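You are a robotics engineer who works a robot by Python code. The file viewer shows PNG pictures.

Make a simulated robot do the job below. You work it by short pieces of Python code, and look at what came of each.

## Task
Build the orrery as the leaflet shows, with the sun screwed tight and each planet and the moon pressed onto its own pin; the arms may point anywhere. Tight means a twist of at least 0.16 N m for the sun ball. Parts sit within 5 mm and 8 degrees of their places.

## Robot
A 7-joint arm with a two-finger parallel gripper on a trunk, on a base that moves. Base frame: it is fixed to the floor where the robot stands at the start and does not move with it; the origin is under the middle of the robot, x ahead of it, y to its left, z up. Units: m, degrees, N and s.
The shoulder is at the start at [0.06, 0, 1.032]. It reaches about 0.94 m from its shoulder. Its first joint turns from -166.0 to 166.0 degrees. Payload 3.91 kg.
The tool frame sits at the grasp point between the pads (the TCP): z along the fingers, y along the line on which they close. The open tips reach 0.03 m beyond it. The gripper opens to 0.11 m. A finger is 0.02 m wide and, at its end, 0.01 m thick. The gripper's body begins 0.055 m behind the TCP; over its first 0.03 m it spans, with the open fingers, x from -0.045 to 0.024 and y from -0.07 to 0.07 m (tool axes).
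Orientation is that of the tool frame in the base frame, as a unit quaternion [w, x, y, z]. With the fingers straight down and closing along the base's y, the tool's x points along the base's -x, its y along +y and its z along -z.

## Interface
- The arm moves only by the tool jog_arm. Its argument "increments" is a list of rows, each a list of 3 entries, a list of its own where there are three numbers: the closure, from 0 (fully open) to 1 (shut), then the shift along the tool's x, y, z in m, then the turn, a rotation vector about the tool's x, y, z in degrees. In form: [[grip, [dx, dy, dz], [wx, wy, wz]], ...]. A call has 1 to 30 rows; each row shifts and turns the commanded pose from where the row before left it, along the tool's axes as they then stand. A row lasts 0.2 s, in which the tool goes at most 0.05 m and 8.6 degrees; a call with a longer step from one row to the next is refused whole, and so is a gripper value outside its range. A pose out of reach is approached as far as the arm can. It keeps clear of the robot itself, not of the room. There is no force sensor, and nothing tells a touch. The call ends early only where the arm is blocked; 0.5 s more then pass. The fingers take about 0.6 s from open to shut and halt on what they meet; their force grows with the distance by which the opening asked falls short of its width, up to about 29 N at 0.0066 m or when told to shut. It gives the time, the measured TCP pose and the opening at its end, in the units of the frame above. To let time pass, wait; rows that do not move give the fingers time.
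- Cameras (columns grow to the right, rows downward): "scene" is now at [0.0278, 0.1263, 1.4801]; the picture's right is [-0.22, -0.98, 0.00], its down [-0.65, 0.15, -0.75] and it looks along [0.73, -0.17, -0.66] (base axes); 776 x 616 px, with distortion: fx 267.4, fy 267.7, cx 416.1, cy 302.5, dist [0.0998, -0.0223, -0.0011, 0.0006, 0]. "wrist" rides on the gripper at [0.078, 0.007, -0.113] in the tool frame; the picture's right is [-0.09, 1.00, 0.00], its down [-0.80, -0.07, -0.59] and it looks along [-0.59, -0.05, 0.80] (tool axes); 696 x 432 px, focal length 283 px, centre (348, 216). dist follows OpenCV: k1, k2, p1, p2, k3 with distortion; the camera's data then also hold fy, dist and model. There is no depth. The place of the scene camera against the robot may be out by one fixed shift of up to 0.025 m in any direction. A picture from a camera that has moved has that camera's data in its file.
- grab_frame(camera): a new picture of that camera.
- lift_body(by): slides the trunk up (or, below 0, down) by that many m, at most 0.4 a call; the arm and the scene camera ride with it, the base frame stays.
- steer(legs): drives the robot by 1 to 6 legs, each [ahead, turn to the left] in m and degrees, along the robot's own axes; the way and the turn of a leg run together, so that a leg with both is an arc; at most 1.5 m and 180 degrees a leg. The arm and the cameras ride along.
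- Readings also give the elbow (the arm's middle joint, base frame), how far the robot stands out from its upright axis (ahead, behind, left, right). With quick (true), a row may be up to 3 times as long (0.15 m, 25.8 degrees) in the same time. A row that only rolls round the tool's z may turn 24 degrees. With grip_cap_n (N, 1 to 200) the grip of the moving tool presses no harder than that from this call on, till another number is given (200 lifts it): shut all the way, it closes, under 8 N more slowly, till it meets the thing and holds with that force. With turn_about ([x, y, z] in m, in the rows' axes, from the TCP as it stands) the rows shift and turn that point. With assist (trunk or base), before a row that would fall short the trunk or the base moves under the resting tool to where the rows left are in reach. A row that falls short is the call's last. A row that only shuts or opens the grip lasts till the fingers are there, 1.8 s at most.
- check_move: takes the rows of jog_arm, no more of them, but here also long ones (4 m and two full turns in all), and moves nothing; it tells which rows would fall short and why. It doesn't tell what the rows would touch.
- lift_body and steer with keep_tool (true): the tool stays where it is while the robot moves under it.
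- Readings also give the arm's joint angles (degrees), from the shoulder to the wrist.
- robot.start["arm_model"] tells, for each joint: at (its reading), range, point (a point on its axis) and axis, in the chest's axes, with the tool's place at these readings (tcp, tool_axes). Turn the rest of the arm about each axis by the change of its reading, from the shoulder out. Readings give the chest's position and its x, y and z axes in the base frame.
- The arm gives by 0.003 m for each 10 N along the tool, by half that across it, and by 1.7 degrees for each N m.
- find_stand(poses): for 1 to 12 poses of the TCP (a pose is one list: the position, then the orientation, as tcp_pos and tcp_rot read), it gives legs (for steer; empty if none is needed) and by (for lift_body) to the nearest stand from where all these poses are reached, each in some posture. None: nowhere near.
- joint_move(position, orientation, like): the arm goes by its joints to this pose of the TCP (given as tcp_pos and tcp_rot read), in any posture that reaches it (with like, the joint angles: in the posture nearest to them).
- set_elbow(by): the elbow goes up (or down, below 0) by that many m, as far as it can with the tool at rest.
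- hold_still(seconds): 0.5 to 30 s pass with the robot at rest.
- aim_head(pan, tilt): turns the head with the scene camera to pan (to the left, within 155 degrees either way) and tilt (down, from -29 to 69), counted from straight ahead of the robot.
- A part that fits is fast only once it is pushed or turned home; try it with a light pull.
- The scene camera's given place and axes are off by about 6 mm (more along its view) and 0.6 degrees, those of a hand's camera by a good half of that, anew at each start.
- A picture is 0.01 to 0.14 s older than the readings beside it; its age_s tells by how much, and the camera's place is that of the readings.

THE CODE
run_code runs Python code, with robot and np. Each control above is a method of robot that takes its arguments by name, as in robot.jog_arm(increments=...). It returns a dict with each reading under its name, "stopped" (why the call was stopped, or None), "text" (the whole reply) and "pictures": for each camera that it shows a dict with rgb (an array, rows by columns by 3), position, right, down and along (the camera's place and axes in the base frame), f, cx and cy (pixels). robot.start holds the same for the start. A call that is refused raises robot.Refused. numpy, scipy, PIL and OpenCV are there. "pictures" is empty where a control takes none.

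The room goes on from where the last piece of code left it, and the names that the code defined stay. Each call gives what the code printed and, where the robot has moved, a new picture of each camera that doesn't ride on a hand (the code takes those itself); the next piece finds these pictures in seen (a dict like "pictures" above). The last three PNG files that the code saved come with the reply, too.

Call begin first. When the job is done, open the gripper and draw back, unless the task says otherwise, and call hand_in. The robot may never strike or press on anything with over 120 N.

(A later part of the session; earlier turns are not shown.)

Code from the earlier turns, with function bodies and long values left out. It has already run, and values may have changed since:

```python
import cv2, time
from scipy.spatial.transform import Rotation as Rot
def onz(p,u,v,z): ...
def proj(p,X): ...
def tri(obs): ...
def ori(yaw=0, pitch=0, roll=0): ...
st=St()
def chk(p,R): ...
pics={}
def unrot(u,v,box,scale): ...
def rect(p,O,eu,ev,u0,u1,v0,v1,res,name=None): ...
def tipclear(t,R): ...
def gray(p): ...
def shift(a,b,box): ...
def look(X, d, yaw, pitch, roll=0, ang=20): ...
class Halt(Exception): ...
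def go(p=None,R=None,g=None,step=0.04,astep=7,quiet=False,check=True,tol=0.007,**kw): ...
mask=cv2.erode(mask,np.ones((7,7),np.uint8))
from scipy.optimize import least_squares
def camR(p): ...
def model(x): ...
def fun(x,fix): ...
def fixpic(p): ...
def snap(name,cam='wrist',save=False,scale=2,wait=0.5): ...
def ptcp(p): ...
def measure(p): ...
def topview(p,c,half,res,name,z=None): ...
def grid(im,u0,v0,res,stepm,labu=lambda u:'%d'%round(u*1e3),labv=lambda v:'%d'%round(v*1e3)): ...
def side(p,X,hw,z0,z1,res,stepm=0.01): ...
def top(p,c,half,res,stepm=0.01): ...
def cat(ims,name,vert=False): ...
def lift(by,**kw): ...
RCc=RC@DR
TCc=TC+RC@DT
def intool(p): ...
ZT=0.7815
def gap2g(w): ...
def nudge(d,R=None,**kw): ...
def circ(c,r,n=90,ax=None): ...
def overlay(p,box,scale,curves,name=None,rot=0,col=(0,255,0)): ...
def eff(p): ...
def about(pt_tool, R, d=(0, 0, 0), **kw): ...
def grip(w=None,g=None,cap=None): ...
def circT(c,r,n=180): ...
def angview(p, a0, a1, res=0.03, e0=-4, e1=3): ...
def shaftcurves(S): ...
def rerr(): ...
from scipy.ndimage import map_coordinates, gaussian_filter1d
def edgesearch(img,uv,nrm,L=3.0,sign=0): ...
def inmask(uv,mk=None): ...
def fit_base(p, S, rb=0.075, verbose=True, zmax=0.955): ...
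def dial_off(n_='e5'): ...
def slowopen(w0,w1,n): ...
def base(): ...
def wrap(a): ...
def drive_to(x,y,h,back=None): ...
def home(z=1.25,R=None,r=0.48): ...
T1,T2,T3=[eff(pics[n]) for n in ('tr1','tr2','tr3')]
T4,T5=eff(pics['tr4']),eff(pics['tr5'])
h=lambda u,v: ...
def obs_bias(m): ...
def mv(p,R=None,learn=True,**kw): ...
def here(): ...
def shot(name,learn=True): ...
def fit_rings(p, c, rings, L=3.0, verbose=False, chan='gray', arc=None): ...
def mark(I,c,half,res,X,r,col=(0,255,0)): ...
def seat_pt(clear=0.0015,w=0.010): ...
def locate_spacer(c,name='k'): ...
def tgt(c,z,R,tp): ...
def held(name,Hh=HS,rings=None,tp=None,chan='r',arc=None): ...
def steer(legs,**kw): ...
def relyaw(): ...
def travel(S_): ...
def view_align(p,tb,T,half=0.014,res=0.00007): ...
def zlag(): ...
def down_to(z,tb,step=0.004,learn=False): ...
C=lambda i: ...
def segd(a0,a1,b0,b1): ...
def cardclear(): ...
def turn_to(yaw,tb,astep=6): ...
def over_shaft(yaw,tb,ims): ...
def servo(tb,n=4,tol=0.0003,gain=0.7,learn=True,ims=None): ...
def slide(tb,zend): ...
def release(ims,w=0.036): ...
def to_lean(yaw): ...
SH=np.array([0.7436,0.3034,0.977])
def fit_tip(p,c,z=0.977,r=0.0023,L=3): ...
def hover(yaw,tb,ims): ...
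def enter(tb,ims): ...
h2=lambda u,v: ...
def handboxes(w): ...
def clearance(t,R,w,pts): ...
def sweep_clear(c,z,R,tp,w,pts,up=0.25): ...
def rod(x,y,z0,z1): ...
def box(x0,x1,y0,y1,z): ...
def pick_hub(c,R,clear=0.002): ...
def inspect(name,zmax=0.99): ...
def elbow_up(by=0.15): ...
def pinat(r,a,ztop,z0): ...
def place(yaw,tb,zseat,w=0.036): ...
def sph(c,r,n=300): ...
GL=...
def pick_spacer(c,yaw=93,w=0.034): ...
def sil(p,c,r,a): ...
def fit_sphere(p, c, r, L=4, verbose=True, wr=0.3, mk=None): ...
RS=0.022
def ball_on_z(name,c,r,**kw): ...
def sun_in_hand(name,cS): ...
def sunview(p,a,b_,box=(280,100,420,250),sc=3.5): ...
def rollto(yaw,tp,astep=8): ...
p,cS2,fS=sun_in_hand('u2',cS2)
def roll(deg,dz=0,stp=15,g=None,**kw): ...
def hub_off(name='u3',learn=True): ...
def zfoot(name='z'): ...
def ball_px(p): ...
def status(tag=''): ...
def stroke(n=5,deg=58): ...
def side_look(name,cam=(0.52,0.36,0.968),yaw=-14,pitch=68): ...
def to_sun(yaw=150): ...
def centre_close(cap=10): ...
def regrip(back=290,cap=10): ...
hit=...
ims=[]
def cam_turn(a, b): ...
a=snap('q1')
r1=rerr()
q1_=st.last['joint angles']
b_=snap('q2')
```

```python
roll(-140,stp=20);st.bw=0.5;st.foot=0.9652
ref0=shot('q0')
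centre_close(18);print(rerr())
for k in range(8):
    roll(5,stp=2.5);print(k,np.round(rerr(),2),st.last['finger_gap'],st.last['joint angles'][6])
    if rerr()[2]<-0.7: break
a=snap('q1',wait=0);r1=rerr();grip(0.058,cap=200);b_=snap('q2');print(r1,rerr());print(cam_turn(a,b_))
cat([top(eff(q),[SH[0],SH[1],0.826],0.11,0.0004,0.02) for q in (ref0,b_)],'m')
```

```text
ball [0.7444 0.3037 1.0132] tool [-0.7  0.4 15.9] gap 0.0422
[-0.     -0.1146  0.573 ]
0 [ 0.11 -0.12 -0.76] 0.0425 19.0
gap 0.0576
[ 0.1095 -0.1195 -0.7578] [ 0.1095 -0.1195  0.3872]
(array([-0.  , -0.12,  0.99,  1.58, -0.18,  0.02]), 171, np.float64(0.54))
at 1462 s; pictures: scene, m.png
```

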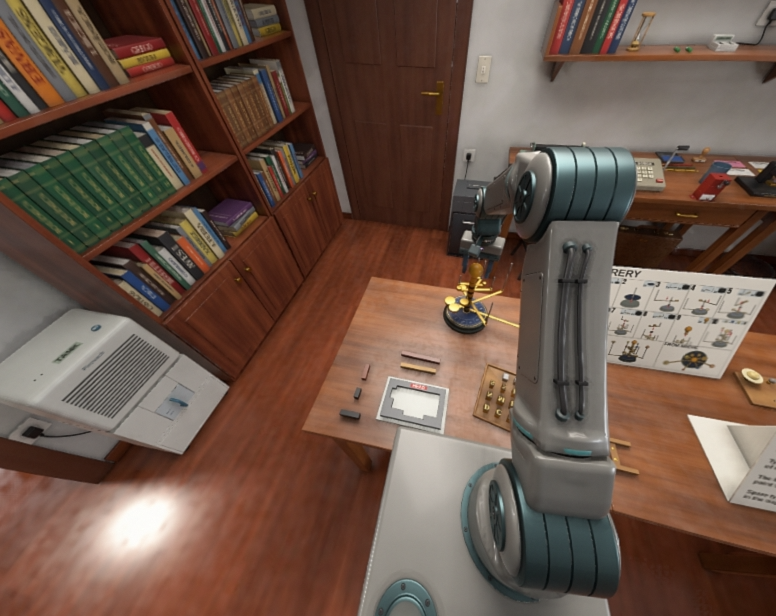

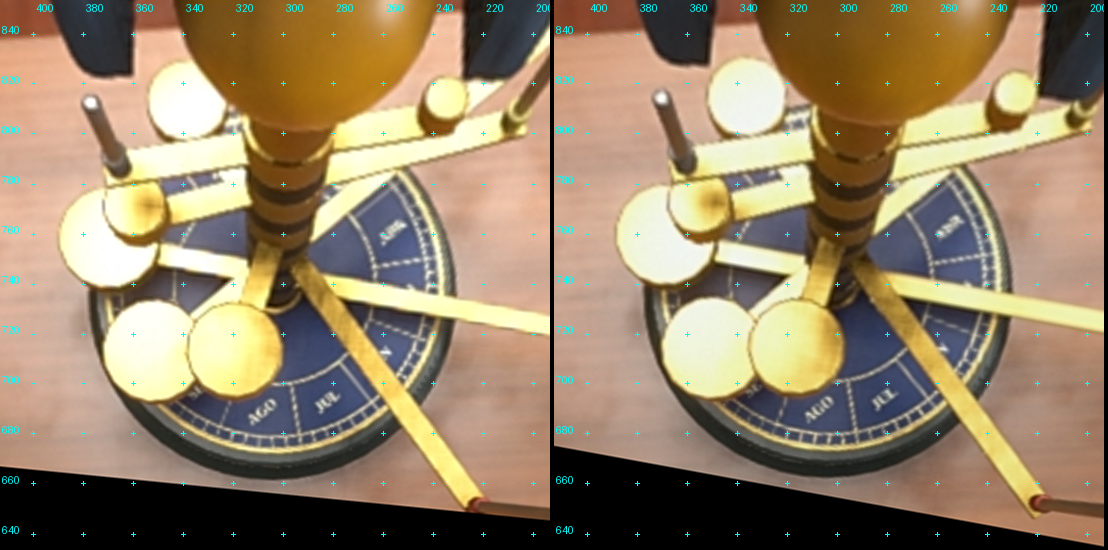

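```python
nudge([0,0,0.08])
p=side_look('u5',(0.525,0.395,0.966),-22);cat([side(q,SH,0.03,0.935,1.045,0.00012,0.005) for q in (pics['u4'],p)],'m')
```

```text
at 1471 s; pictures: scene, m.png
```

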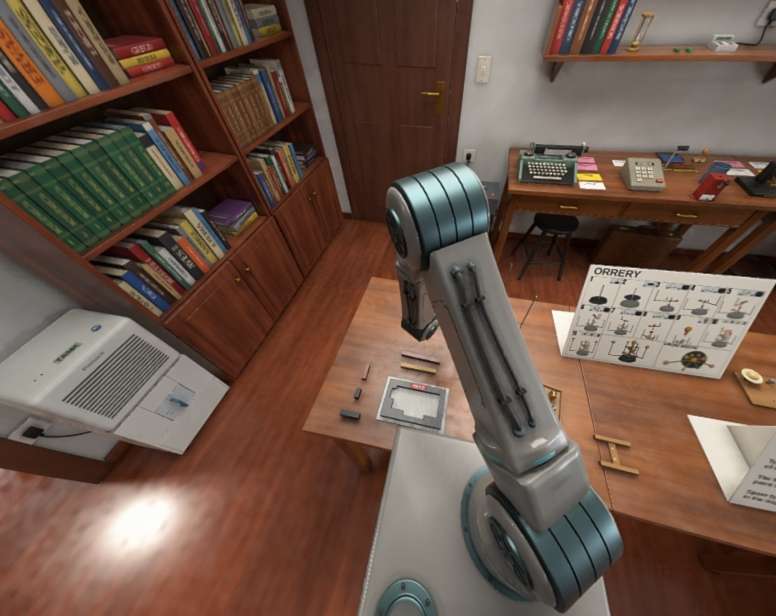

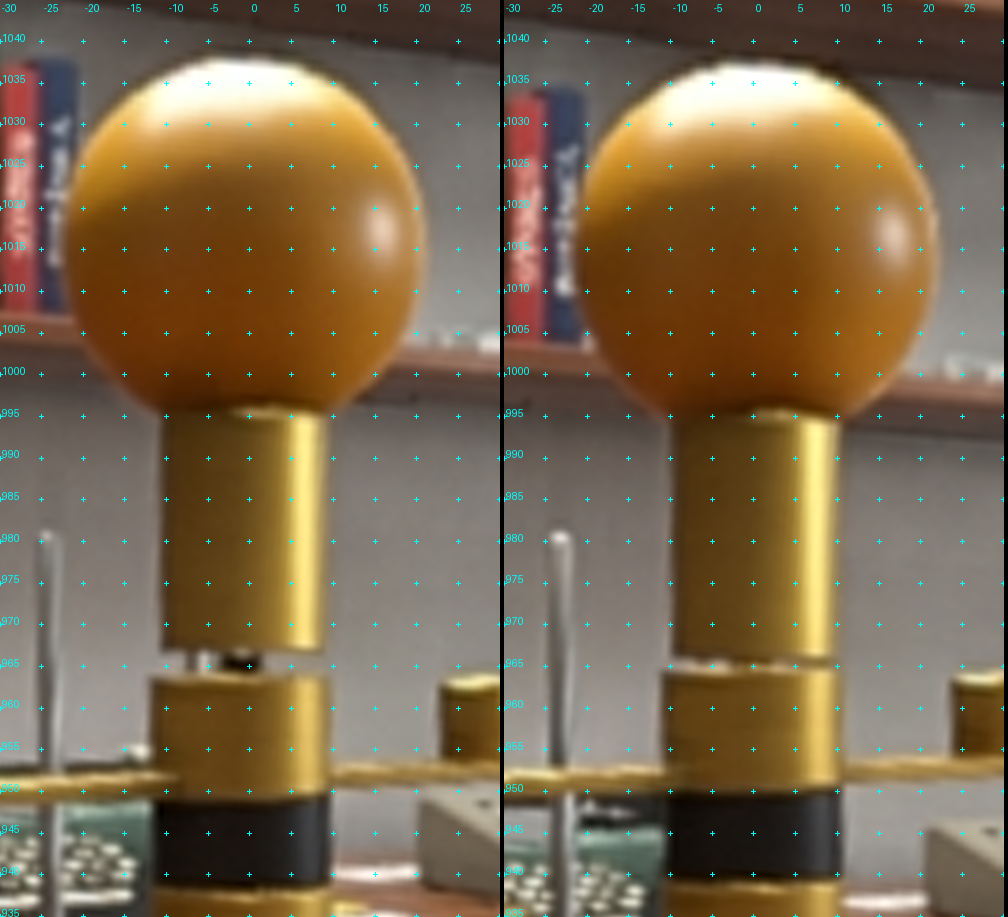

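```python
PIN=dict(saturn=(0.185,-100),jupiter=(0.142,-50),mars=(0.114,-142),earth=(0.088,-18.5),moon=(0.0905,-5),venus=(0.063,-75),mercury=(0.04,99))
PT={n:np.array([SH[0]+r*np.cos(np.radians(a)),SH[1]+r*np.sin(np.radians(a)),0.987]) for n,(r,a) in PIN.items()}
go(st.p+[0,0,0.1],quiet=True);go([0.62,0.30,1.16],ori(0,10),quiet=True,astep=8)
V=[]
for pos,yaw,pitch in [([0.74,0.25,1.10],0,0),([0.76,0.26,1.10],-90,0),([0.76,0.22,1.10],90,0),([0.76,0.25,1.10],150,0)]:
    if yaw==90: mv([0.75,0.25,1.10],ori(0,0),astep=8)
    mv(np.array(pos)+[0,0,0.01],ori(yaw,pitch),astep=8);shot('k');mv(pos);V.append(shot('v%d'%len(V)))
rows_=[]
for q in V:
    rows_.append(cat([top(q,PT[n],0.009,0.0001,0.005) for n in PT],None))
cat(rows_,'m',True);print(PT)
for n,(c_,r_) in GL.items():
    if n=='sun': continue
    obs=[];rs=[]
    for q in (T1,T2,T3,T4,T5,eff(pics['tr6']),pics['u1']):
        uv=proj(q,c_)[0]
        if not(15<uv[1]<235) or (np.array(c_)-q['position'])@q['along']<0 or mask[int(uv[1]),int(np.clip(uv[0],0,695))]==0: continue
        uv,_,rr=fit_sphere(q,c_,r_,L=3,verbose=False,wr=0.1,mk=mask);obs.append((q,*uv));rs.append(rr)
    X,e=tri(obs);print(n,X,np.round(np.array(e)*1e3,1),np.round(np.array(rs)*1e3,1))
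```

```text
{'saturn': array([0.7115, 0.1212, 0.987 ]), 'jupiter': array([0.8349, 0.1946, 0.987 ]), 'mars': array([0.6538, 0.2332, 0.987 ]), 'earth': array([0.8271, 0.2755, 0.987 ]), 'moon': array([0.8338, 0.2955, 0.987 ]), 'venus': array([0.7599, 0.2425, 0.987 ]), 'mercury': array([0.7373, 0.3429, 0.987 ])}
saturn [ 0.7243 -0.4977  0.8122] [0.4 0.5 0.7 0.3] [12.6 12.4 12.8 12.7]
mercury [ 0.7272 -0.549   0.8052] [0.4 0.4 0.7 0.3] [7.2 7.  4.6 6.9]
mars [ 0.73   -0.5938  0.8064] [0.4 0.4 0.4 0. ] [7.8 7.8 7.8 7.9]
venus [ 0.7328 -0.6385  0.8085] [0.7 0.5 0.8 0.7 0.2] [8.9 9.2 9.1 9.3 9.5]
jupiter [ 0.7355 -0.6844  0.8148] [1.2 2.1 1.3 1.2 0.1] [15.9 13.6 16.1 15.8 16. ]
earth [ 0.7386 -0.7279  0.8094] [0.3 1.  0.6 1.1 0.6 2.7 0.6] [9.5 9.6 9.6 9.7 9.7 9.9 9.8]
moon [ 0.7412 -0.7732  0.8045] [0.3 0.2 0.8 0.4 0.6 0.7] [5.6 5.5 5.7 5.7 5.9 5.8]
at 1492 s; pictures: scene, m.png
```

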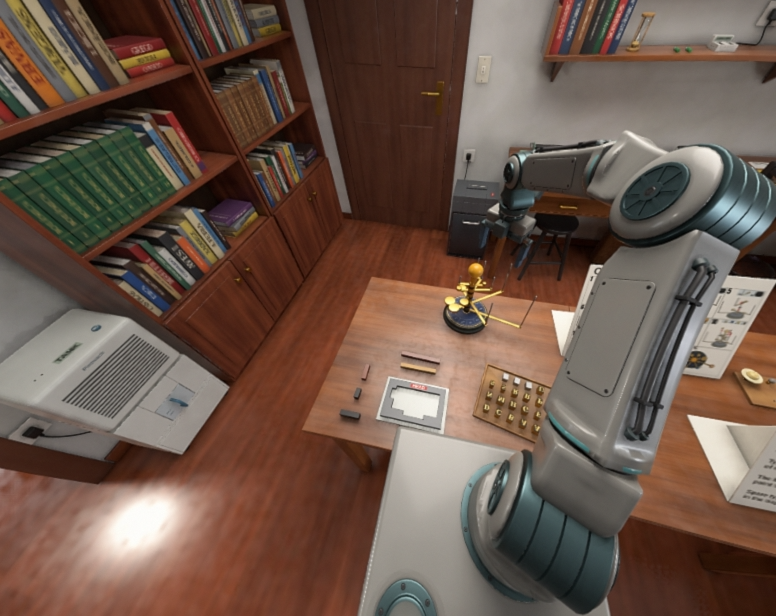

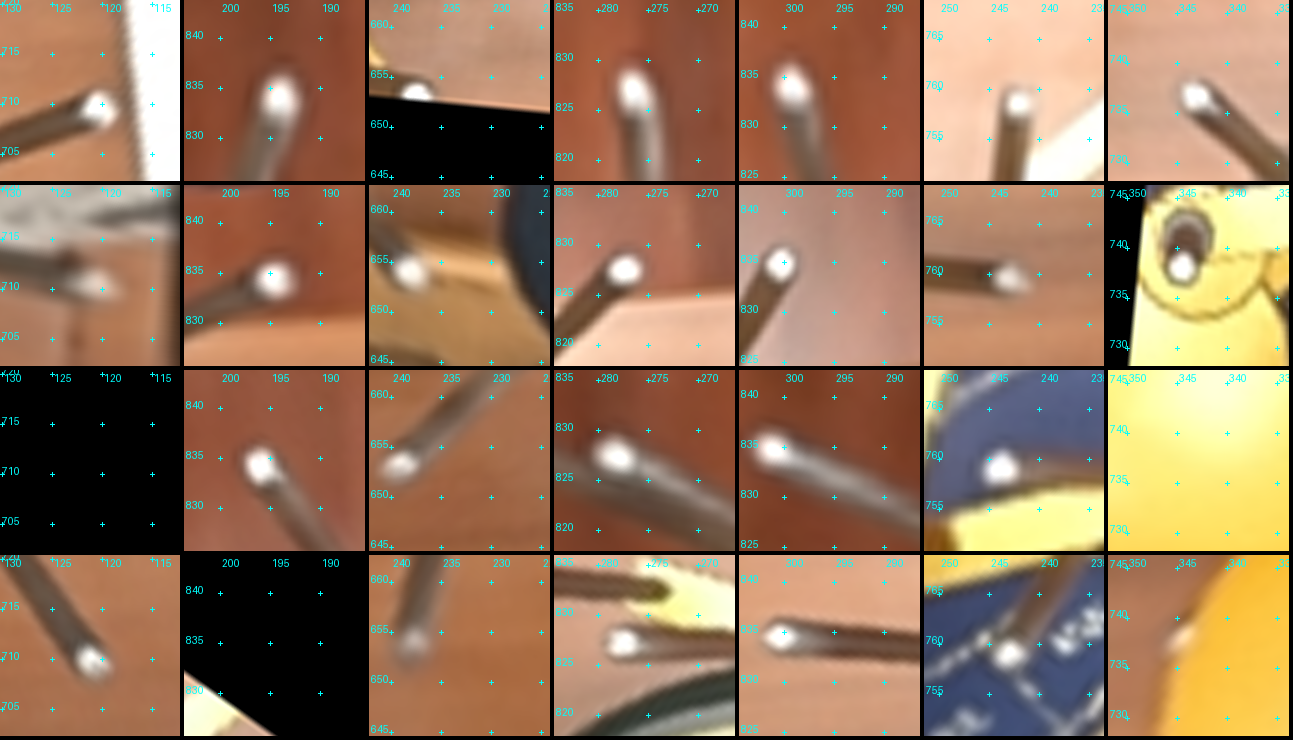

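```python
def spot(p,X,rad=0.004):
    res=0.0001;half=rad+0.003
    im=rect(p,X,[1,0,0],[0,1,0],-half,half,-half,half,res).astype(np.float32).min(2)
    sc=cv2.GaussianBlur(im,(0,0),7)-0.8*cv2.GaussianBlur(im,(0,0),22)
    Y_,X_=np.mgrid[:im.shape[0],:im.shape[1]]*res-half;s2=sc.copy();s2[np.hypot(X_,Y_)>rad]=-1e9
    i=np.unravel_index(s2.argmax(),s2.shape);m=np.hypot(X_-X_[i],Y_-Y_[i])<0.002
    w=np.clip(sc-0.6*sc[i],0,None)*m
    return np.array(X)+[(w*X_).sum()/w.sum(),(w*Y_).sum()/w.sum(),0],float(sc[i])
use=dict(saturn=[0,1,3],jupiter=[0,1,2],mars=[1,2,3],earth=[0,1,2,3],moon=[0,1,2,3],venus=[0,1,2,3],mercury=[0,1])
guess=dict(saturn=(0.710,0.121),jupiter=(0.834,0.195),mars=(0.654,0.239),earth=(0.827,0.278),moon=(0.835,0.301),venus=(0.759,0.243),mercury=(0.737,0.344))
for n in PT:
    obs=[(V[i],*proj(V[i],spot(V[i],[*guess[n],0.987],0.002)[0])[0]) for i in use[n]]
    PT[n],e=tri(obs);print(n,PT[n],np.round(np.array(e)*1e3,1),'r',round(np.linalg.norm((PT[n]-SH)[:2]),4))
GL.update(saturn=([0.7243,-0.4977,0.8122],0.013),mercury=([0.7272,-0.549,0.8053],0.007),mars=([0.73,-0.5938,0.8064],0.008),venus=([0.7328,-0.6385,0.8083],0.0095),jupiter=([0.7356,-0.6836,0.815],0.016),earth=([0.7386,-0.728,0.809],0.01),moon=([0.7412,-0.7732,0.8043],0.006))
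gp=np.array([0,0,0.020])
def hover_globe(n,yaw=-87,extra=0.012):
    c,r=GL[n];c=np.array(c);R=ori(yaw,0)
    mv(c+[0,0,0.33]-R@gp,R,g=gap2g(2*r+extra),astep=8)
    mv(c+[0,0,0.12]-R@gp,R)
    if abs(st.last['joint angles'][2])>22: elbow_up()
    mv(c+[0,0,0.05]-R@gp,R);p,c1=ball_on_z('k',c,r,verbose=False);print(c1,cardclear())
    if np.linalg.norm(c1-c)>0.003: raise Halt('globe?')
    for dz in (0.025,0.008,0):
        mv(c1+[0,0,dz]-R@gp,step=0.01 if dz>0.01 else 0.004);p,c1=ball_on_z('k',c1,r,L=3,verbose=False)
        if cardclear()<0.055: raise Halt('card')
    for i in range(5):
        t=p['tR'].T@(c1-p['tcp']);e=t-[0,-0.0003,gp[2]]
        if abs(e[1])<0.0004 and abs(e[0])<0.001 or i==4: break
        nudge(st.R@[e[0]*0.6,e[1]*0.7,0]);p,c1=ball_on_z('k',c1,r,L=3,verbose=False)
    print(c1,'tool',t*1e3,cardclear());return p,c1,t
def globeview(p,t,r,ft=None,sc=5,box=(310,135,385,225)):
    X=p['tcp']+p['tR']@t;F=X-[0,0,r+0.0072] if ft is None else p['tcp']+p['tR']@ft
    return overlay(p,box,sc,[sil(p,X,r,np.linspace(0,6.28,24))[0],circ(F,0.004,16)],None,180)
go([0.62,0.28,1.17],ori(60,0),quiet=True,astep=8);go(None,ori(-60,0),quiet=True,astep=8)
travel((0.135,-0.48,-21))
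p,c,t=hover_globe('moon');globeview(p,t,0.006).save('m.png')
```

```text
saturn [0.71   0.1206 0.9869] [0.5 0.5 0.4] r 0.1859
jupiter [0.8338 0.1951 0.988 ] [0.9 0.5 0.6] r 0.141
mars [0.6542 0.2381 0.9876] [0.3 0.8 0.6] r 0.1107
earth [0.8272 0.2773 0.9875] [1.  0.4 0.5 0.2] r 0.0876
moon [0.8345 0.3001 0.9873] [1.  0.4 0.5 0.1] r 0.091
venus [0.7591 0.2428 0.9876] [1.2 0.6 0.7 0.1] r 0.0625
mercury [0.7378 0.3444 0.9839] [0.1 0.1] r 0.0414
base [0.1108, -0.4788, -21.4] gap 0.11 q [2.5, 10.6, 3.2, 103.9, -0.6, 65.4, 66.4]
[ 0.7417 -0.7731  0.8043] 0.137
[ 0.7415 -0.7732  0.8043] tool [-0.3866 -0.0972 19.2956] 0.107
at 1525 s; pictures: scene, m.png
```

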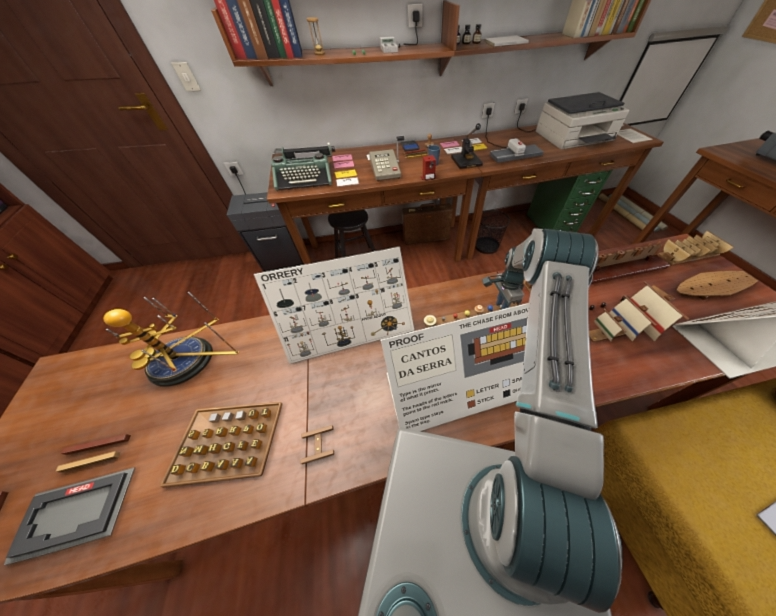

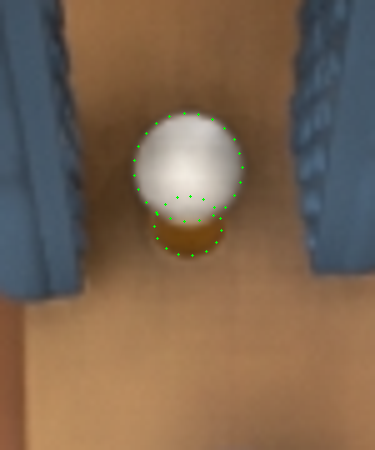

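```python
def globe_in_hand(name,t,r):
    p=shot(name);X=p['tcp']+p['tR']@t;uv,_,_=fit_sphere(p,X,r,L=2.5,verbose=False,wr=1.0);X=onz(p,*uv,X[2])
    v=p['position']-X;a0=np.degrees(np.arctan2(v[1],v[0]))
    N_=fit_rings(p,X-[0,0,r+0.0072],[(0.004,0,0)],L=2,chan='rgb',arc=a0+np.linspace(-70,70,24))
    a,b_=p['tR'].T@(X-p['tcp']),p['tR'].T@(N_-p['tcp']);print('ball',np.round(a*1e3,2),'foot',np.round(b_*1e3,2))
    return p,a,b_
def take_globe(n,t,cap=15):
    r=GL[n][1];p0=pics['k'];gpw=grip(g=1,cap=cap);p1=shot('k1')
    mv(here()+[0,0,0.010],step=0.003);mv(here()+[0,0,0.02],step=0.01)
    p2,a,ft=globe_in_hand('k2',t,r)
    bx=(310,135,385,225) if r<0.011 else (290,120,405,245);sc=5 if r<0.011 else 3.5
    cat([globeview(p0,t,r,None,sc,bx),globeview(p1,a,r,ft,sc,bx),globeview(p2,a,r,ft,sc,bx)],'m');return a,ft
tB,tF=take_globe('moon',t)
```

```text
gap 0.0101
ball [-0.8   0.06 19.29] foot [-0.77 -0.32 32.5 ]
at 1530 s; pictures: scene, m.png
```

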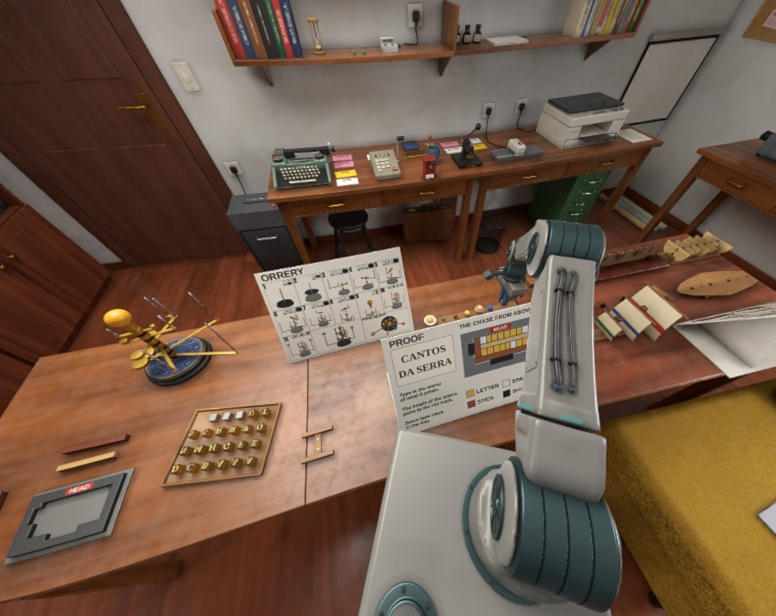

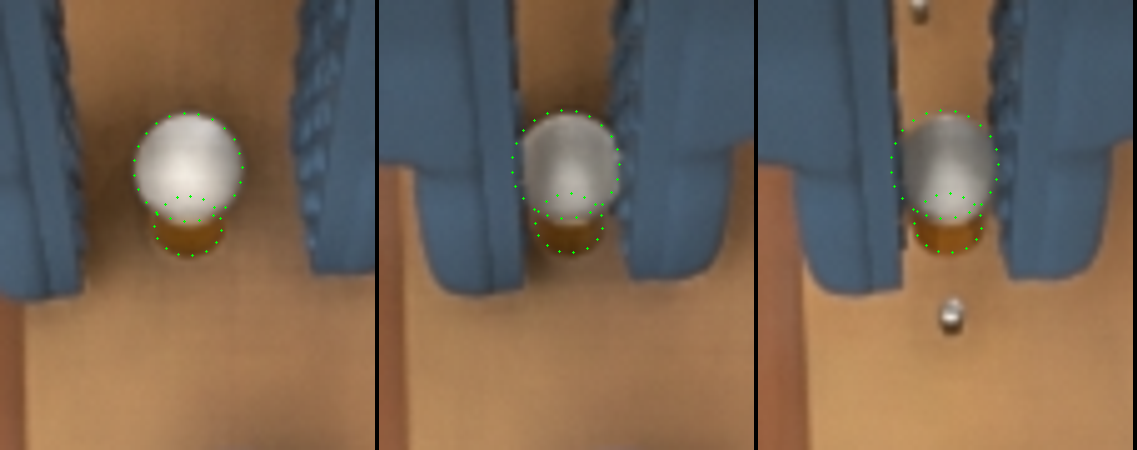

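```python
tF=np.array([-0.00055,-0.0003,tF[2]]);tB=np.array([-0.0005,-0.0002,tB[2]])
def pinview(p,P,tF,box=(320,130,380,205),sc=5):
    return overlay(p,box,sc,[circ(p['tcp']+p['tR']@tF,0.004,16),[P],np.c_[np.full(8,P[0]),np.full(8,P[1]),P[2]-np.arange(1,9)*0.008]],None,180)
def over_pin(n,yaw,tF,hz=0.015,ims=None):
    P=PT[n].copy();R=ori(yaw,0)
    mv(tgt(P,1.07,R,tF),R,astep=8)
    if abs(st.last['joint angles'][2])>25: elbow_up()
    mv(tgt(P,1.05,R,tF),R)
    mv(tgt(P,P[2]+hz+0.012,R,tF),step=0.012);p=shot('k');P1,sc=spot(p,P,0.004);print('pin',P1,sc)
    if np.linalg.norm(P1-P)>0.0035: pinview(p,P1,tF).save('m.png');raise Halt('pin?')
    mv(tgt(P1,P[2]+hz,R,tF),step=0.004)
    log=[]
    for i in range(7):
        p=shot('k');F=p['tcp']+p['tR']@tF;P1,sc=spot(p,[F[0],F[1],P[2]],0.0022);e=P1-F;log.append(np.round((p['tR'].T@e)[:2]*1e3,2).tolist())
        if np.linalg.norm(e[:2])<0.00035 or i==6: break
        nudge([*(e[:2]*0.7),0])
    print('tool off',log,P1,'foot z %.4f'%F[2])
    if ims is not None: ims.append(pinview(p,P1,tF))
    return P1
go(st.p+[0,0.0,0.25],step=0.03,quiet=True)
go([0.64,-0.68,1.17],step=0.03,quiet=True)
travel((0.13,0.17,5))
ims=[];P1=over_pin('moon',-90,tF,ims=ims)
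down_to(P1[2]+0.002,tF,0.004);p=shot('k');ims.append(pinview(p,P1,tF));print((p['tcp']+p['tR']@tF-P1)*1e3)
cat(ims+[overlay(p,(250,60,450,260),2,[],None,180)],'m')
```

```text
base [0.1288, 0.1639, 5.2] gap 0.0101 q [0.7, 11.0, 0.7, 104.3, -0.1, 64.8, 66.0]
pin [0.8344 0.3005 0.9873] 91.812744140625
tool off [[-1.29, -1.36], [1.45, 0.94], [-2.02, -0.93], [1.36, 0.9], [0.72, -0.4], [-1.92, -1.26], [-0.54, -0.41]] [0.8327 0.2988 0.9873] foot z 1.0034
[0.3551 0.4812 1.9452]
at 1561 s; pictures: scene, m.png
```

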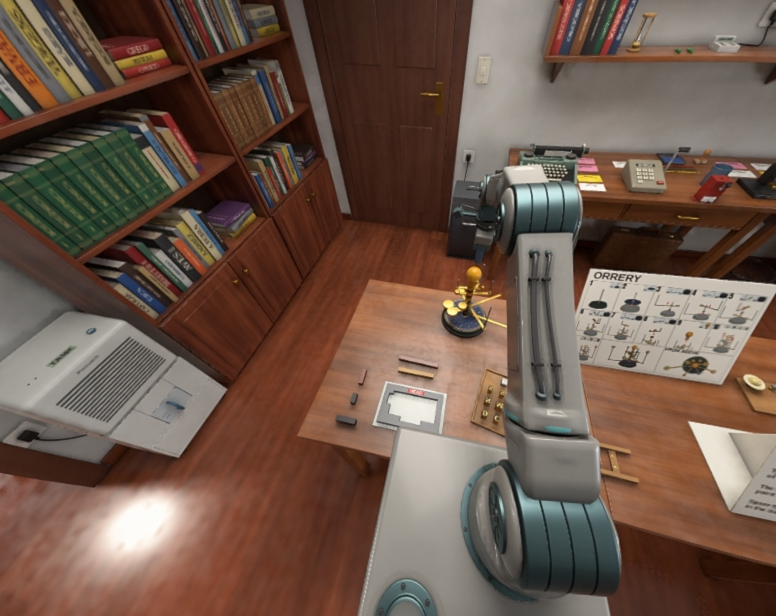

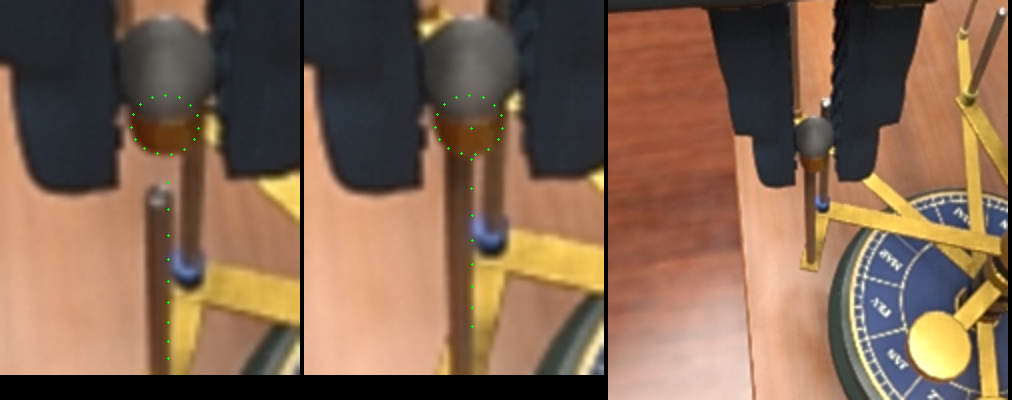

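```python
def fit_pin(p,P,L=4,cap=True,z0=0.003,z1=0.035,capd=0.0018,verbose=False):
    img=p['rgb'].astype(np.float32);P=np.array(P,float)
    v=P-p['position'];v[2]=0;v/=np.linalg.norm(v);lat=np.array([-v[1],v[0],0])
    zs=np.linspace(z0,z1,18);RP=0.00195
    # coarse: both edges together
    best=[]
    offs=np.arange(-L,L+.01,0.25)*0.0006
    def prof(o):
        Q=lambda d:proj(p,P+lat*(o+d)-zs[:,None]*[0,0,1.]);S_=lambda d:np.stack([map_coordinates(img[...,c],Q(d)[:,::-1].T,order=1,mode='nearest') for c in range(3)],1)
        return np.median(np.linalg.norm(S_(RP+0.0007)-S_(RP-0.0007),axis=1))**.5*np.median(np.linalg.norm(S_(-RP-0.0007)-S_(-RP+0.0007),axis=1))**.5
    o0=offs[np.argmax([prof(o) for o in offs])]
    def pts(z):
        C_=P+(lat*z[0]+v*z[1])*1e-3
        A_=[C_+s_*lat*(RP+z[2]*1e-3)-zs[:,None]*[0,0,1.] for s_ in (1,-1)];D_=[np.tile(s_*lat,(18,1)) for s_ in (1,-1)]
        if cap:
            c=C_-[0,0,capd];w=c-p['position'];w/=np.linalg.norm(w);up=np.cross(w,lat);up*=np.sign(up[2]);a=np.radians(np.linspace(-50,50,9))
            d=np.cos(a)[:,None]*up+np.sin(a)[:,None]*lat;A_.append(c+d*(RP+z[2]*1e-3));D_.append(d)
        return np.vstack(A_),np.vstack(D_)
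    z=np.array([o0*1e3,0,0])
    for it in range(3):
        Q,D_=pts(z);uv=proj(p,Q);n=proj(p,Q+1e-4*D_)-uv;n/=np.linalg.norm(n,axis=1,keepdims=True)
        o,w=edgesearch(img,uv,n,1.25,0)
        if cap and it==0: o[36:],w[36:]=edgesearch(img,uv[36:],n[36:],2.5,0)
        ok=inmask(uv)&(w>3);tg=uv+o[:,None]*n
        so=least_squares(lambda z:np.r_[((proj(p,pts(z)[0])-tg)*n).sum(1)[ok],z[2]*3,z[1]*0.1],z,loss='cauchy',f_scale=0.3);z=so.x
    if verbose: print('pin d',np.round(z,2),ok.sum(),np.round(np.median(abs(so.fun)),2))
    return P+(lat*z[0]+v*z[1])*1e-3
for n in ('moon','earth','jupiter','venus','saturn'):
    for i in use[n]:
        print(n,i,end=' ');fit_pin(V[i],PT[n],verbose=True)
ims=[]
for hz in (0.027,0.015):
    down_to(PT['moon'][2]+hz,tF,0.006);p=shot('k');P1=fit_pin(p,PT['moon'],verbose=True);F=p['tcp']+p['tR']@tF;print(P1,np.round(p['tR'].T@(P1-F)*1e3,2),spot(p,P1,0.001));ims.append(pinview(p,P1,tF))
cat(ims,'m')
```

```text
moon 0 pin d [-0.85 -0.2  -0.02] 45 0.1
moon 1 pin d [ 0.23 -0.05 -0.13] 45 0.09
moon 2 pin d [-0.17  2.16 -0.65] 45 0.2
moon 3 pin d [-0.1  -0.1  -0.09] 45 0.1
earth 0 pin d [-0.96 -0.22  0.09] 45 0.21
earth 1 pin d [ 0.27  0.08 -0.15] 45 0.09
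earth 2 pin d [-0.08  2.22 -0.84] 45 0.16
earth 3 pin d [-0.01 -0.22 -0.01] 45 0.21
jupiter 0 pin d [-1.3   0.14  0.22] 45 0.2
jupiter 1 pin d [ 0.34 -2.53 -0.13] 45 0.08
jupiter 2 pin d [0.32 0.49 0.03] 45 0.14
venus 0 pin d [-0.92 -2.76 -0.33] 45 0.18
venus 1 pin d [ 0.39 -0.75 -0.1 ] 45 0.07
venus 2 pin d [ 0.21  1.34 -0.32] 45 0.21
venus 3 pin d [-0.68 -0.21  0.03] 45 0.43
saturn 0 pin d [-0.39  0.58 -0.07] 45 0.07
saturn 1 pin d [ 0.48  0.14 -0.13] 7 0.11
saturn 3 pin d [-0.6  -2.45 -0.11] 45 0.07
pin d [ 0.3  -0.63 -0.1 ] 45 0.06
[0.8349 0.3007 0.9873] [ 1.46  1.84 27.03] (array([0.8348, 0.3004, 0.9873]), 108.94286346435547)
pin d [ 0.01 -1.61 -0.18] 45 0.08
[0.8346 0.3017 0.9873] [ 2.54  1.64 15.08] (array([0.8347, 0.3012, 0.9873]), 46.58177947998047)
at 1565 s; pictures: scene, m.png
```

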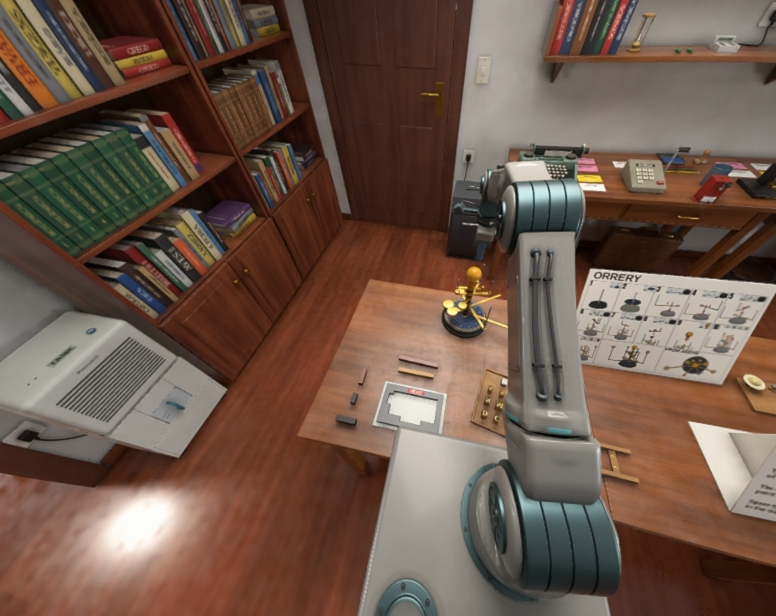

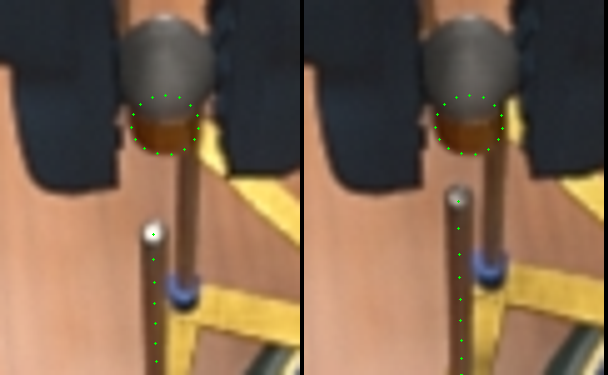

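```python
def pin_off(P,tF,name='k',learn=True,z0=0.014):
    p=shot(name,learn);F=p['tcp']+p['tR']@tF;Q=np.array([F[0],F[1],P[2]])
    P1=fit_pin(p,Q,L=3.5,cap=False,z0=z0+max(0,P[2]-F[2]),z1=z0+0.022+max(0,P[2]-F[2]));return p,(p['tR'].T@(P1-Q))[1],F
def centre_high(n,tF,ims,hz=0.027):
    P=PT[n].copy();log=[]
    for i in range(6):
        p=shot('k');F=p['tcp']+p['tR']@tF;P1=fit_pin(p,P,cap=False);P2,sc=spot(p,P1,0.0013)
        e=p['tR'].T@(P2-F);e[1]=(p['tR'].T@(P1-F))[1];log.append(np.round(e[:2]*1e3,2).tolist());P=np.array([*P2[:2],P[2]])
        if abs(e[0])<0.0004 and abs(e[1])<0.0004 or i==5: break
        nudge(st.R@[e[0]*0.7,e[1]*0.7,0])
    print('high',log,P2,round(sc));ims.append(pinview(p,P2,tF));return P
def centre_low(P,tF,ims):
    down_to(P[2]+0.002,tF,0.003);log=[]
    for i in range(6):
        p,ey,F=pin_off(P,tF);log.append(round(ey*1e3,2))
        if abs(ey)<0.0003 or i==5: break
        nudge(st.R@[0,ey*0.7,0])
    print('low',log,'foot-pin',np.round(p['tR'].T@(F-P)*1e3,2));ims.append(pinview(p,np.array([F[0],F[1],P[2]])+p['tR'][:,1]*ey,tF))
def zmeas(tF,name='z'):
    p=snap(name);Rt=camR(p)@RCc.T;t=p['position']-Rt@TCc
    return ((t+st.mp)/2+st.mR@tF)[2]
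def press(P,tF,depths,ims,maxlag=0.002):
    for d in depths:
        down_to(P[2]-d,tF,0.0015);zf=zmeas(tF);print('cmd %.1f in %.1f'%(d*1e3,(P[2]-zf)*1e3),np.round(rerr(),2),st.last['finger_gap'],np.round((st.mp-here())[:2]*1e3,1))
        ims.append(overlay('z',(320,120,380,205),3,[],None,180))
        if zf-(P[2]-d)>maxlag: break
ims=[];down_to(PT['moon'][2]+0.027,tF,0.006);P=centre_high('moon',tF,ims);centre_low(P,tF,ims)
cat(ims,'m');ims=[]
press(P,tF,[0.0,0.0015,0.003],ims);cat(ims,'m2')
```

```text
high [[0.52, 2.35], [0.19, 1.33], [1.06, -0.21], [-0.07, -0.03]] [0.8349 0.3005 0.9873] 71
low [np.float64(-1.2), np.float64(-1.23), np.float64(-0.02)] foot-pin [-0.11 -1.25 -2.07]
cmd 0.0 in -0.7 [-0.    0.16 -0.16] 0.0101 [ 0.2 -0.9]
cmd 1.5 in 1.4 [-0.    0.16 -0.16] 0.0101 [1.1 0.9]
cmd 3.0 in 2.8 [-0.    0.16 -0.16] 0.0101 [ 1.2 -0.5]
at 1576 s; pictures: scene, m.png, m2.png
```

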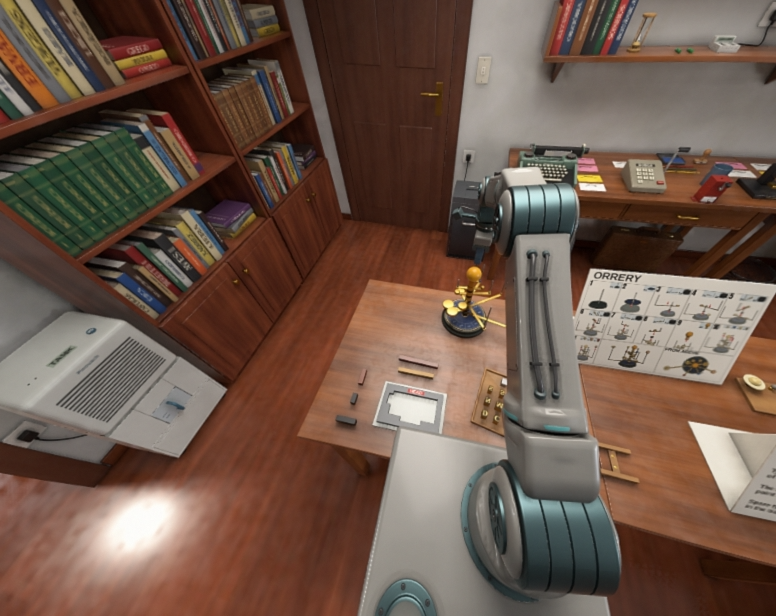

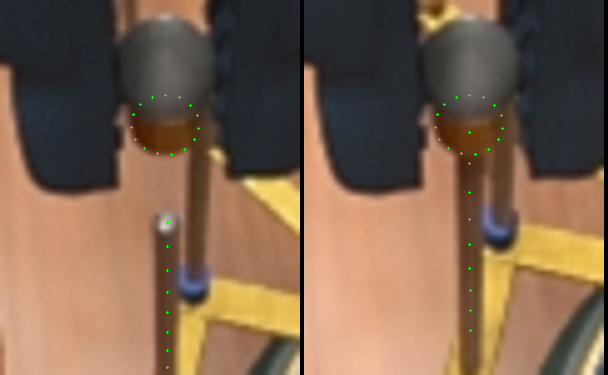

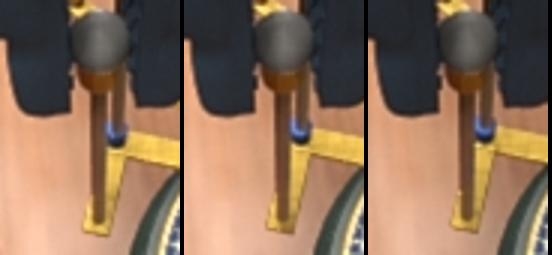

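```python
ims=[]
press(P,tF,[0.0045,0.006,0.0075,0.009,0.0105],ims);cat(ims,'m2')
```

```text
cmd 4.5 in 5.4 [-0.    0.16 -0.16] 0.0101 [-0.6 -0.9]
cmd 6.0 in 6.2 [-0.    0.16 -0.16] 0.0101 [0.1 0.6]
cmd 7.5 in 8.4 [-0.    0.16 -0.16] 0.0101 [-0.3  0.7]
cmd 9.0 in 9.1 [-0.    0.16 -0.16] 0.0101 [-0.1  0.6]
cmd 10.5 in 8.7 [-0.    0.16 -0.16] 0.0101 [-0.2  0.3]
at 1581 s; pictures: scene, m2.png
```

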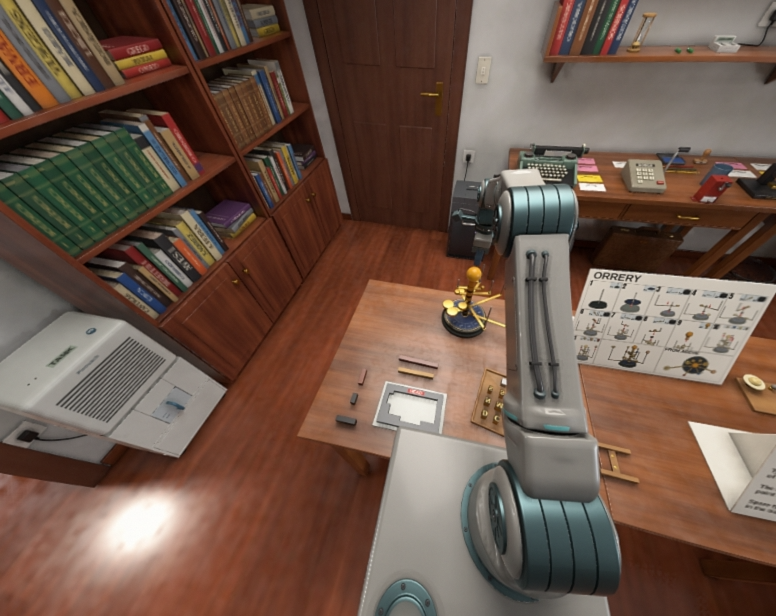

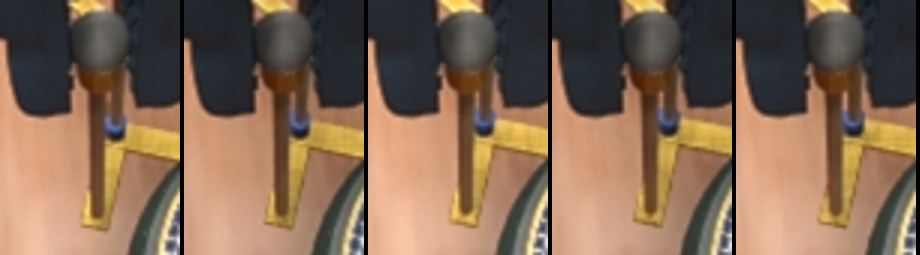

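```python
def patch_shift(a,b,X,hw=(10,12)):
    u,v=np.round(proj(eff(a),X)[0]).astype(int)
    try: return shift(a,b,(u-hw[0],v-hw[1],u+hw[0],v+hw[1]))
    except cv2.error: return np.array([np.nan,np.nan])
def press2(P,tF,tB,depths,zbar,ref=None,ims=None):
    ref=ref or pics['z']
    for d in depths:
        down_to(P[2]-d,tF,0.0015);zf=zmeas(tF);q=pics['z'];er=eff(ref)
        Xb=np.array([P[0],P[1],zbar]);k=(proj(er,Xb+[0,0,0.001])-proj(er,Xb))[0]
        sb=patch_shift(ref,q,Xb);sg=patch_shift(ref,q,er['tcp']+er['tR']@(tF+tB)/2,(7,16))
        print('cmd %.1f in %.1f'%(d*1e3,(P[2]-zf)*1e3),'bar closer by %.2f mm'%(sb[1]/k[1]),'du %.2f'%sb[0],'globe px',np.round(sg,2),np.round(rerr(),2),st.last['finger_gap'])
        if ims is not None: ims.append(overlay('z',(320,120,380,205),3,[],None,180))
    return ref
ims=[];ref=press2(P,tF,tB,[0.012,0.0135,0.009,0.007,0.0055,0.004,0.008],0.904,ims=ims);cat(ims,'m2')
```

```text
cmd 12.0 in 9.2 bar closer by 0.98 mm du -0.56 globe px [-0.13 -0.01] [-0.08  0.24 -0.16] 0.0101
cmd 13.5 in 9.9 bar closer by 1.51 mm du -1.39 globe px [-0.35  0.18] [-0.24  0.24 -0.16] 0.0101
cmd 9.0 in 7.4 bar closer by -0.08 mm du -0.07 globe px [-0.25 -0.07] [-0.    0.16 -0.16] 0.0101
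cmd 7.0 in 6.9 bar closer by -0.35 mm du 0.75 globe px [-0.12 -0.11] [-0.    0.16 -0.16] 0.0101
cmd 5.5 in 6.3 bar closer by 0.92 mm du 1.56 globe px [ 0.19 -0.2 ] [-0.08  0.24 -0.16] 0.0101
cmd 4.0 in 5.6 bar closer by -0.34 mm du 2.69 globe px [ 0.31 -0.22] [-0.08  0.24 -0.16] 0.0101
cmd 8.0 in 7.2 bar closer by 0.61 mm du 0.67 globe px [ 0.06 -0.14] [-0.16  0.32 -0.16] 0.0101
at 1588 s; pictures: scene, m2.png
```

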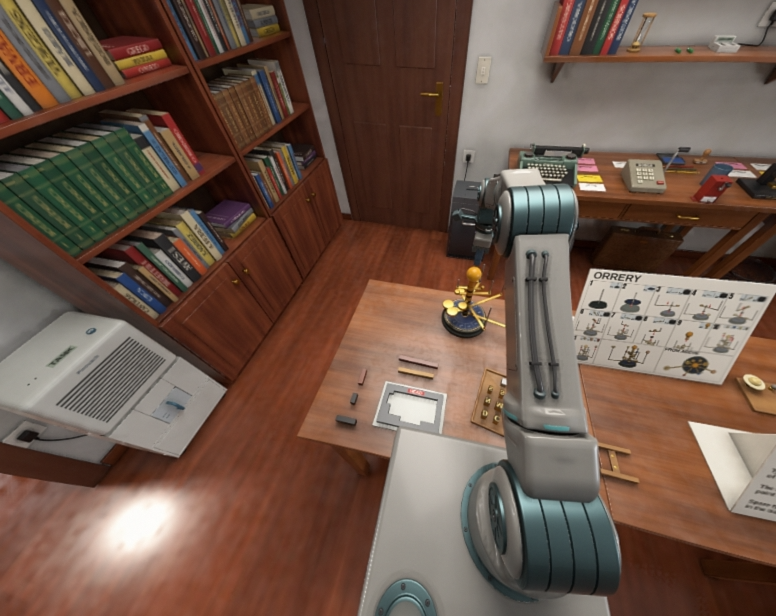

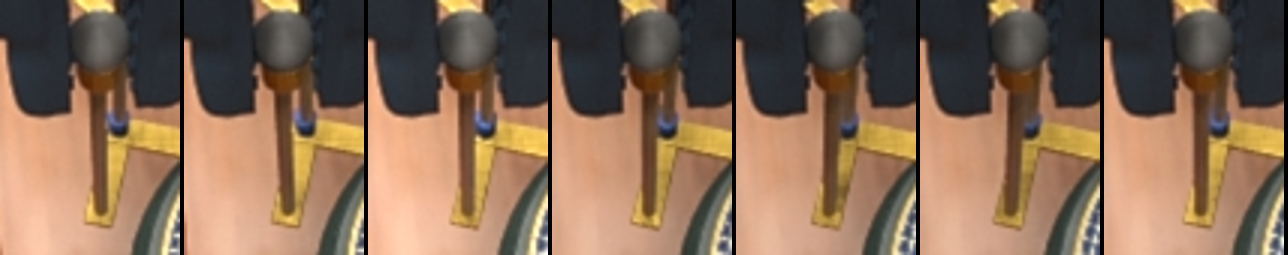

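```python
def let_go(n,ims,extra=0.010):
    r=GL[n][1];slowopen(2*r-0.002,2*r+extra,3);a=snap('k')
    nudge([0,0,0.03],step=0.008);b_=shot('k');nudge([0,0,0.07],step=0.02)
    ims+=[overlay(q,(290,70,410,230),2.5,[],None,180) for q in (a,b_)]
    return b_
def to_tray():
    go([st.p[0],st.p[1],1.17],quiet=True);c,h_=base()
    y0=relyaw()
    go([0.63,0.22,1.18],ori(y0,0),quiet=True)
    if y0>0: go(None,ori(0,0),quiet=True,astep=8)
    go(None,ori(-62,0),quiet=True,astep=8)
    travel((0.135,-0.48,-21))
down_to(P[2]-0.0072,tF,0.001)
ims=[];let_go('moon',ims);cat(ims,'m2')
to_tray()
p,c,t=hover_globe('earth');tB,tF=take_globe('earth',t)
```

```text
gap 0.0218
base [0.1287, -0.4842, -20.3] gap 0.0218 q [-3.1, 9.9, -3.7, 105.5, 0.9, 64.6, 66.5]
[ 0.7383 -0.7287  0.809 ] 0.153
[ 0.7386 -0.7287  0.809 ] tool [-0.9185 -0.0566 20.183 ] 0.125
gap 0.0179
ball [-1.   -0.32 20.18] foot [-1.05 -0.26 37.38]
at 1626 s; pictures: scene, m2.png, m.png
```

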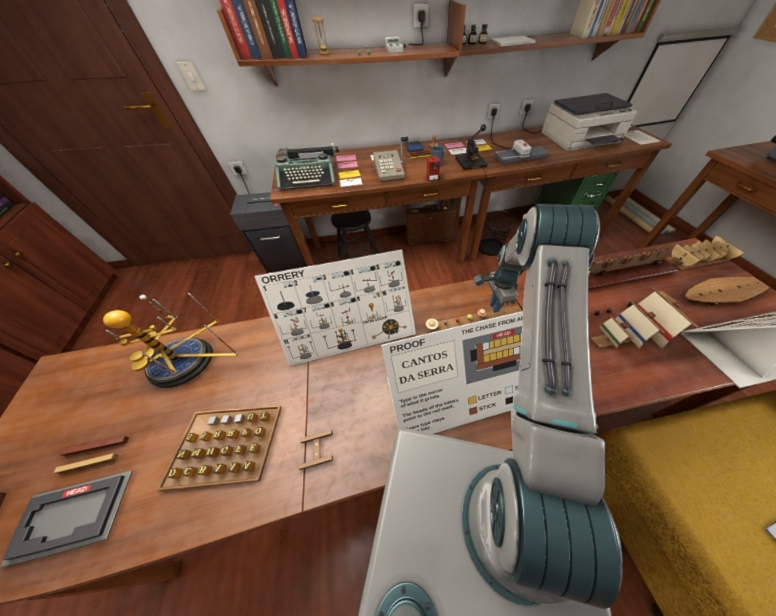

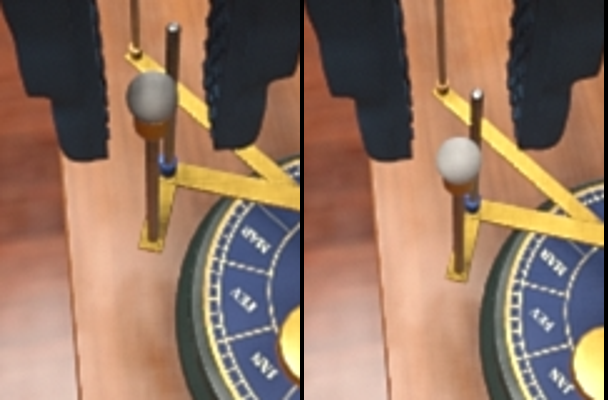

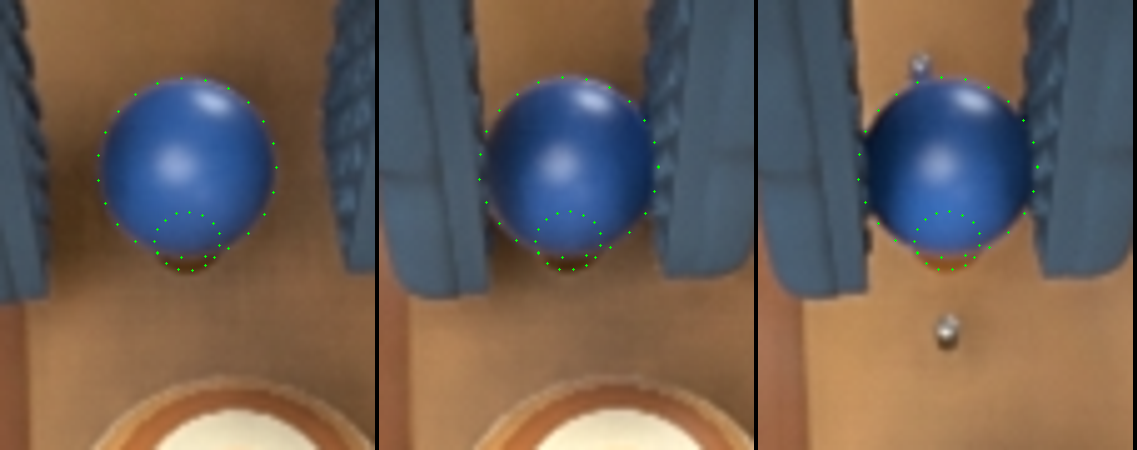

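```python
def to_orrery(S_=(0.13,0.17,5)):
    go(st.p+[0,0.0,0.27],step=0.03,quiet=True)
    go([0.65,st.p[1]*0.5-0.33,1.17],step=0.03,quiet=True)
    travel(S_)
def over_pin(n,yaw,tF,ims):
    P=PT[n].copy();R=ori(yaw,0)
    y0=relyaw()
    if abs(yaw-y0)>120: mv([0.66,0.24,1.16],ori((y0+yaw)/2,0),astep=8)
    mv(tgt(P,1.09,R,tF),R,astep=8)
    if abs(st.last['joint angles'][2])>25: elbow_up()
    mv(tgt(P,1.06,R,tF),R)
    mv(tgt(P,P[2]+0.042,R,tF),step=0.012);p=shot('k');P1=fit_pin(p,P,L=6,cap=False);P2,sc=spot(p,P1,0.0035);print('pin',P1,P2,sc)
    ims.append(pinview(p,P2,tF,(320,115,380,190)))
    if np.linalg.norm(P2-P)>0.004 or abs((p['tR'].T@(P2-P1))[1])>0.0012: cat(ims,'m');raise Halt('pin?')
    PT[n]=P2;mv(tgt(P2,P[2]+0.028,R,tF),step=0.005)
to_orrery()
ims=[];over_pin('earth',73,tF,ims);P=centre_high('earth',tF,ims);centre_low(P,tF,ims);cat(ims,'m')
```

```text
base [0.1466, 0.162, 3.6] gap 0.0179 q [-5.4, 10.8, -5.8, 104.5, 0.9, 64.8, 65.7]
pin [0.8267 0.2773 0.9875] [0.827  0.2774 0.9875] 113.13861846923828
high [[-0.05, 1.02], [-0.34, 0.56], [-0.34, 0.56], [0.14, -0.64], [-1.29, -0.84], [0.39, -0.22]] [0.8285 0.2777 0.9875] 126
low [np.float64(-0.35), np.float64(0.34), np.float64(0.38), np.float64(-0.27)] foot-pin [-0.06  1.19 -2.02]
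at 1663 s; pictures: scene, m.png
```

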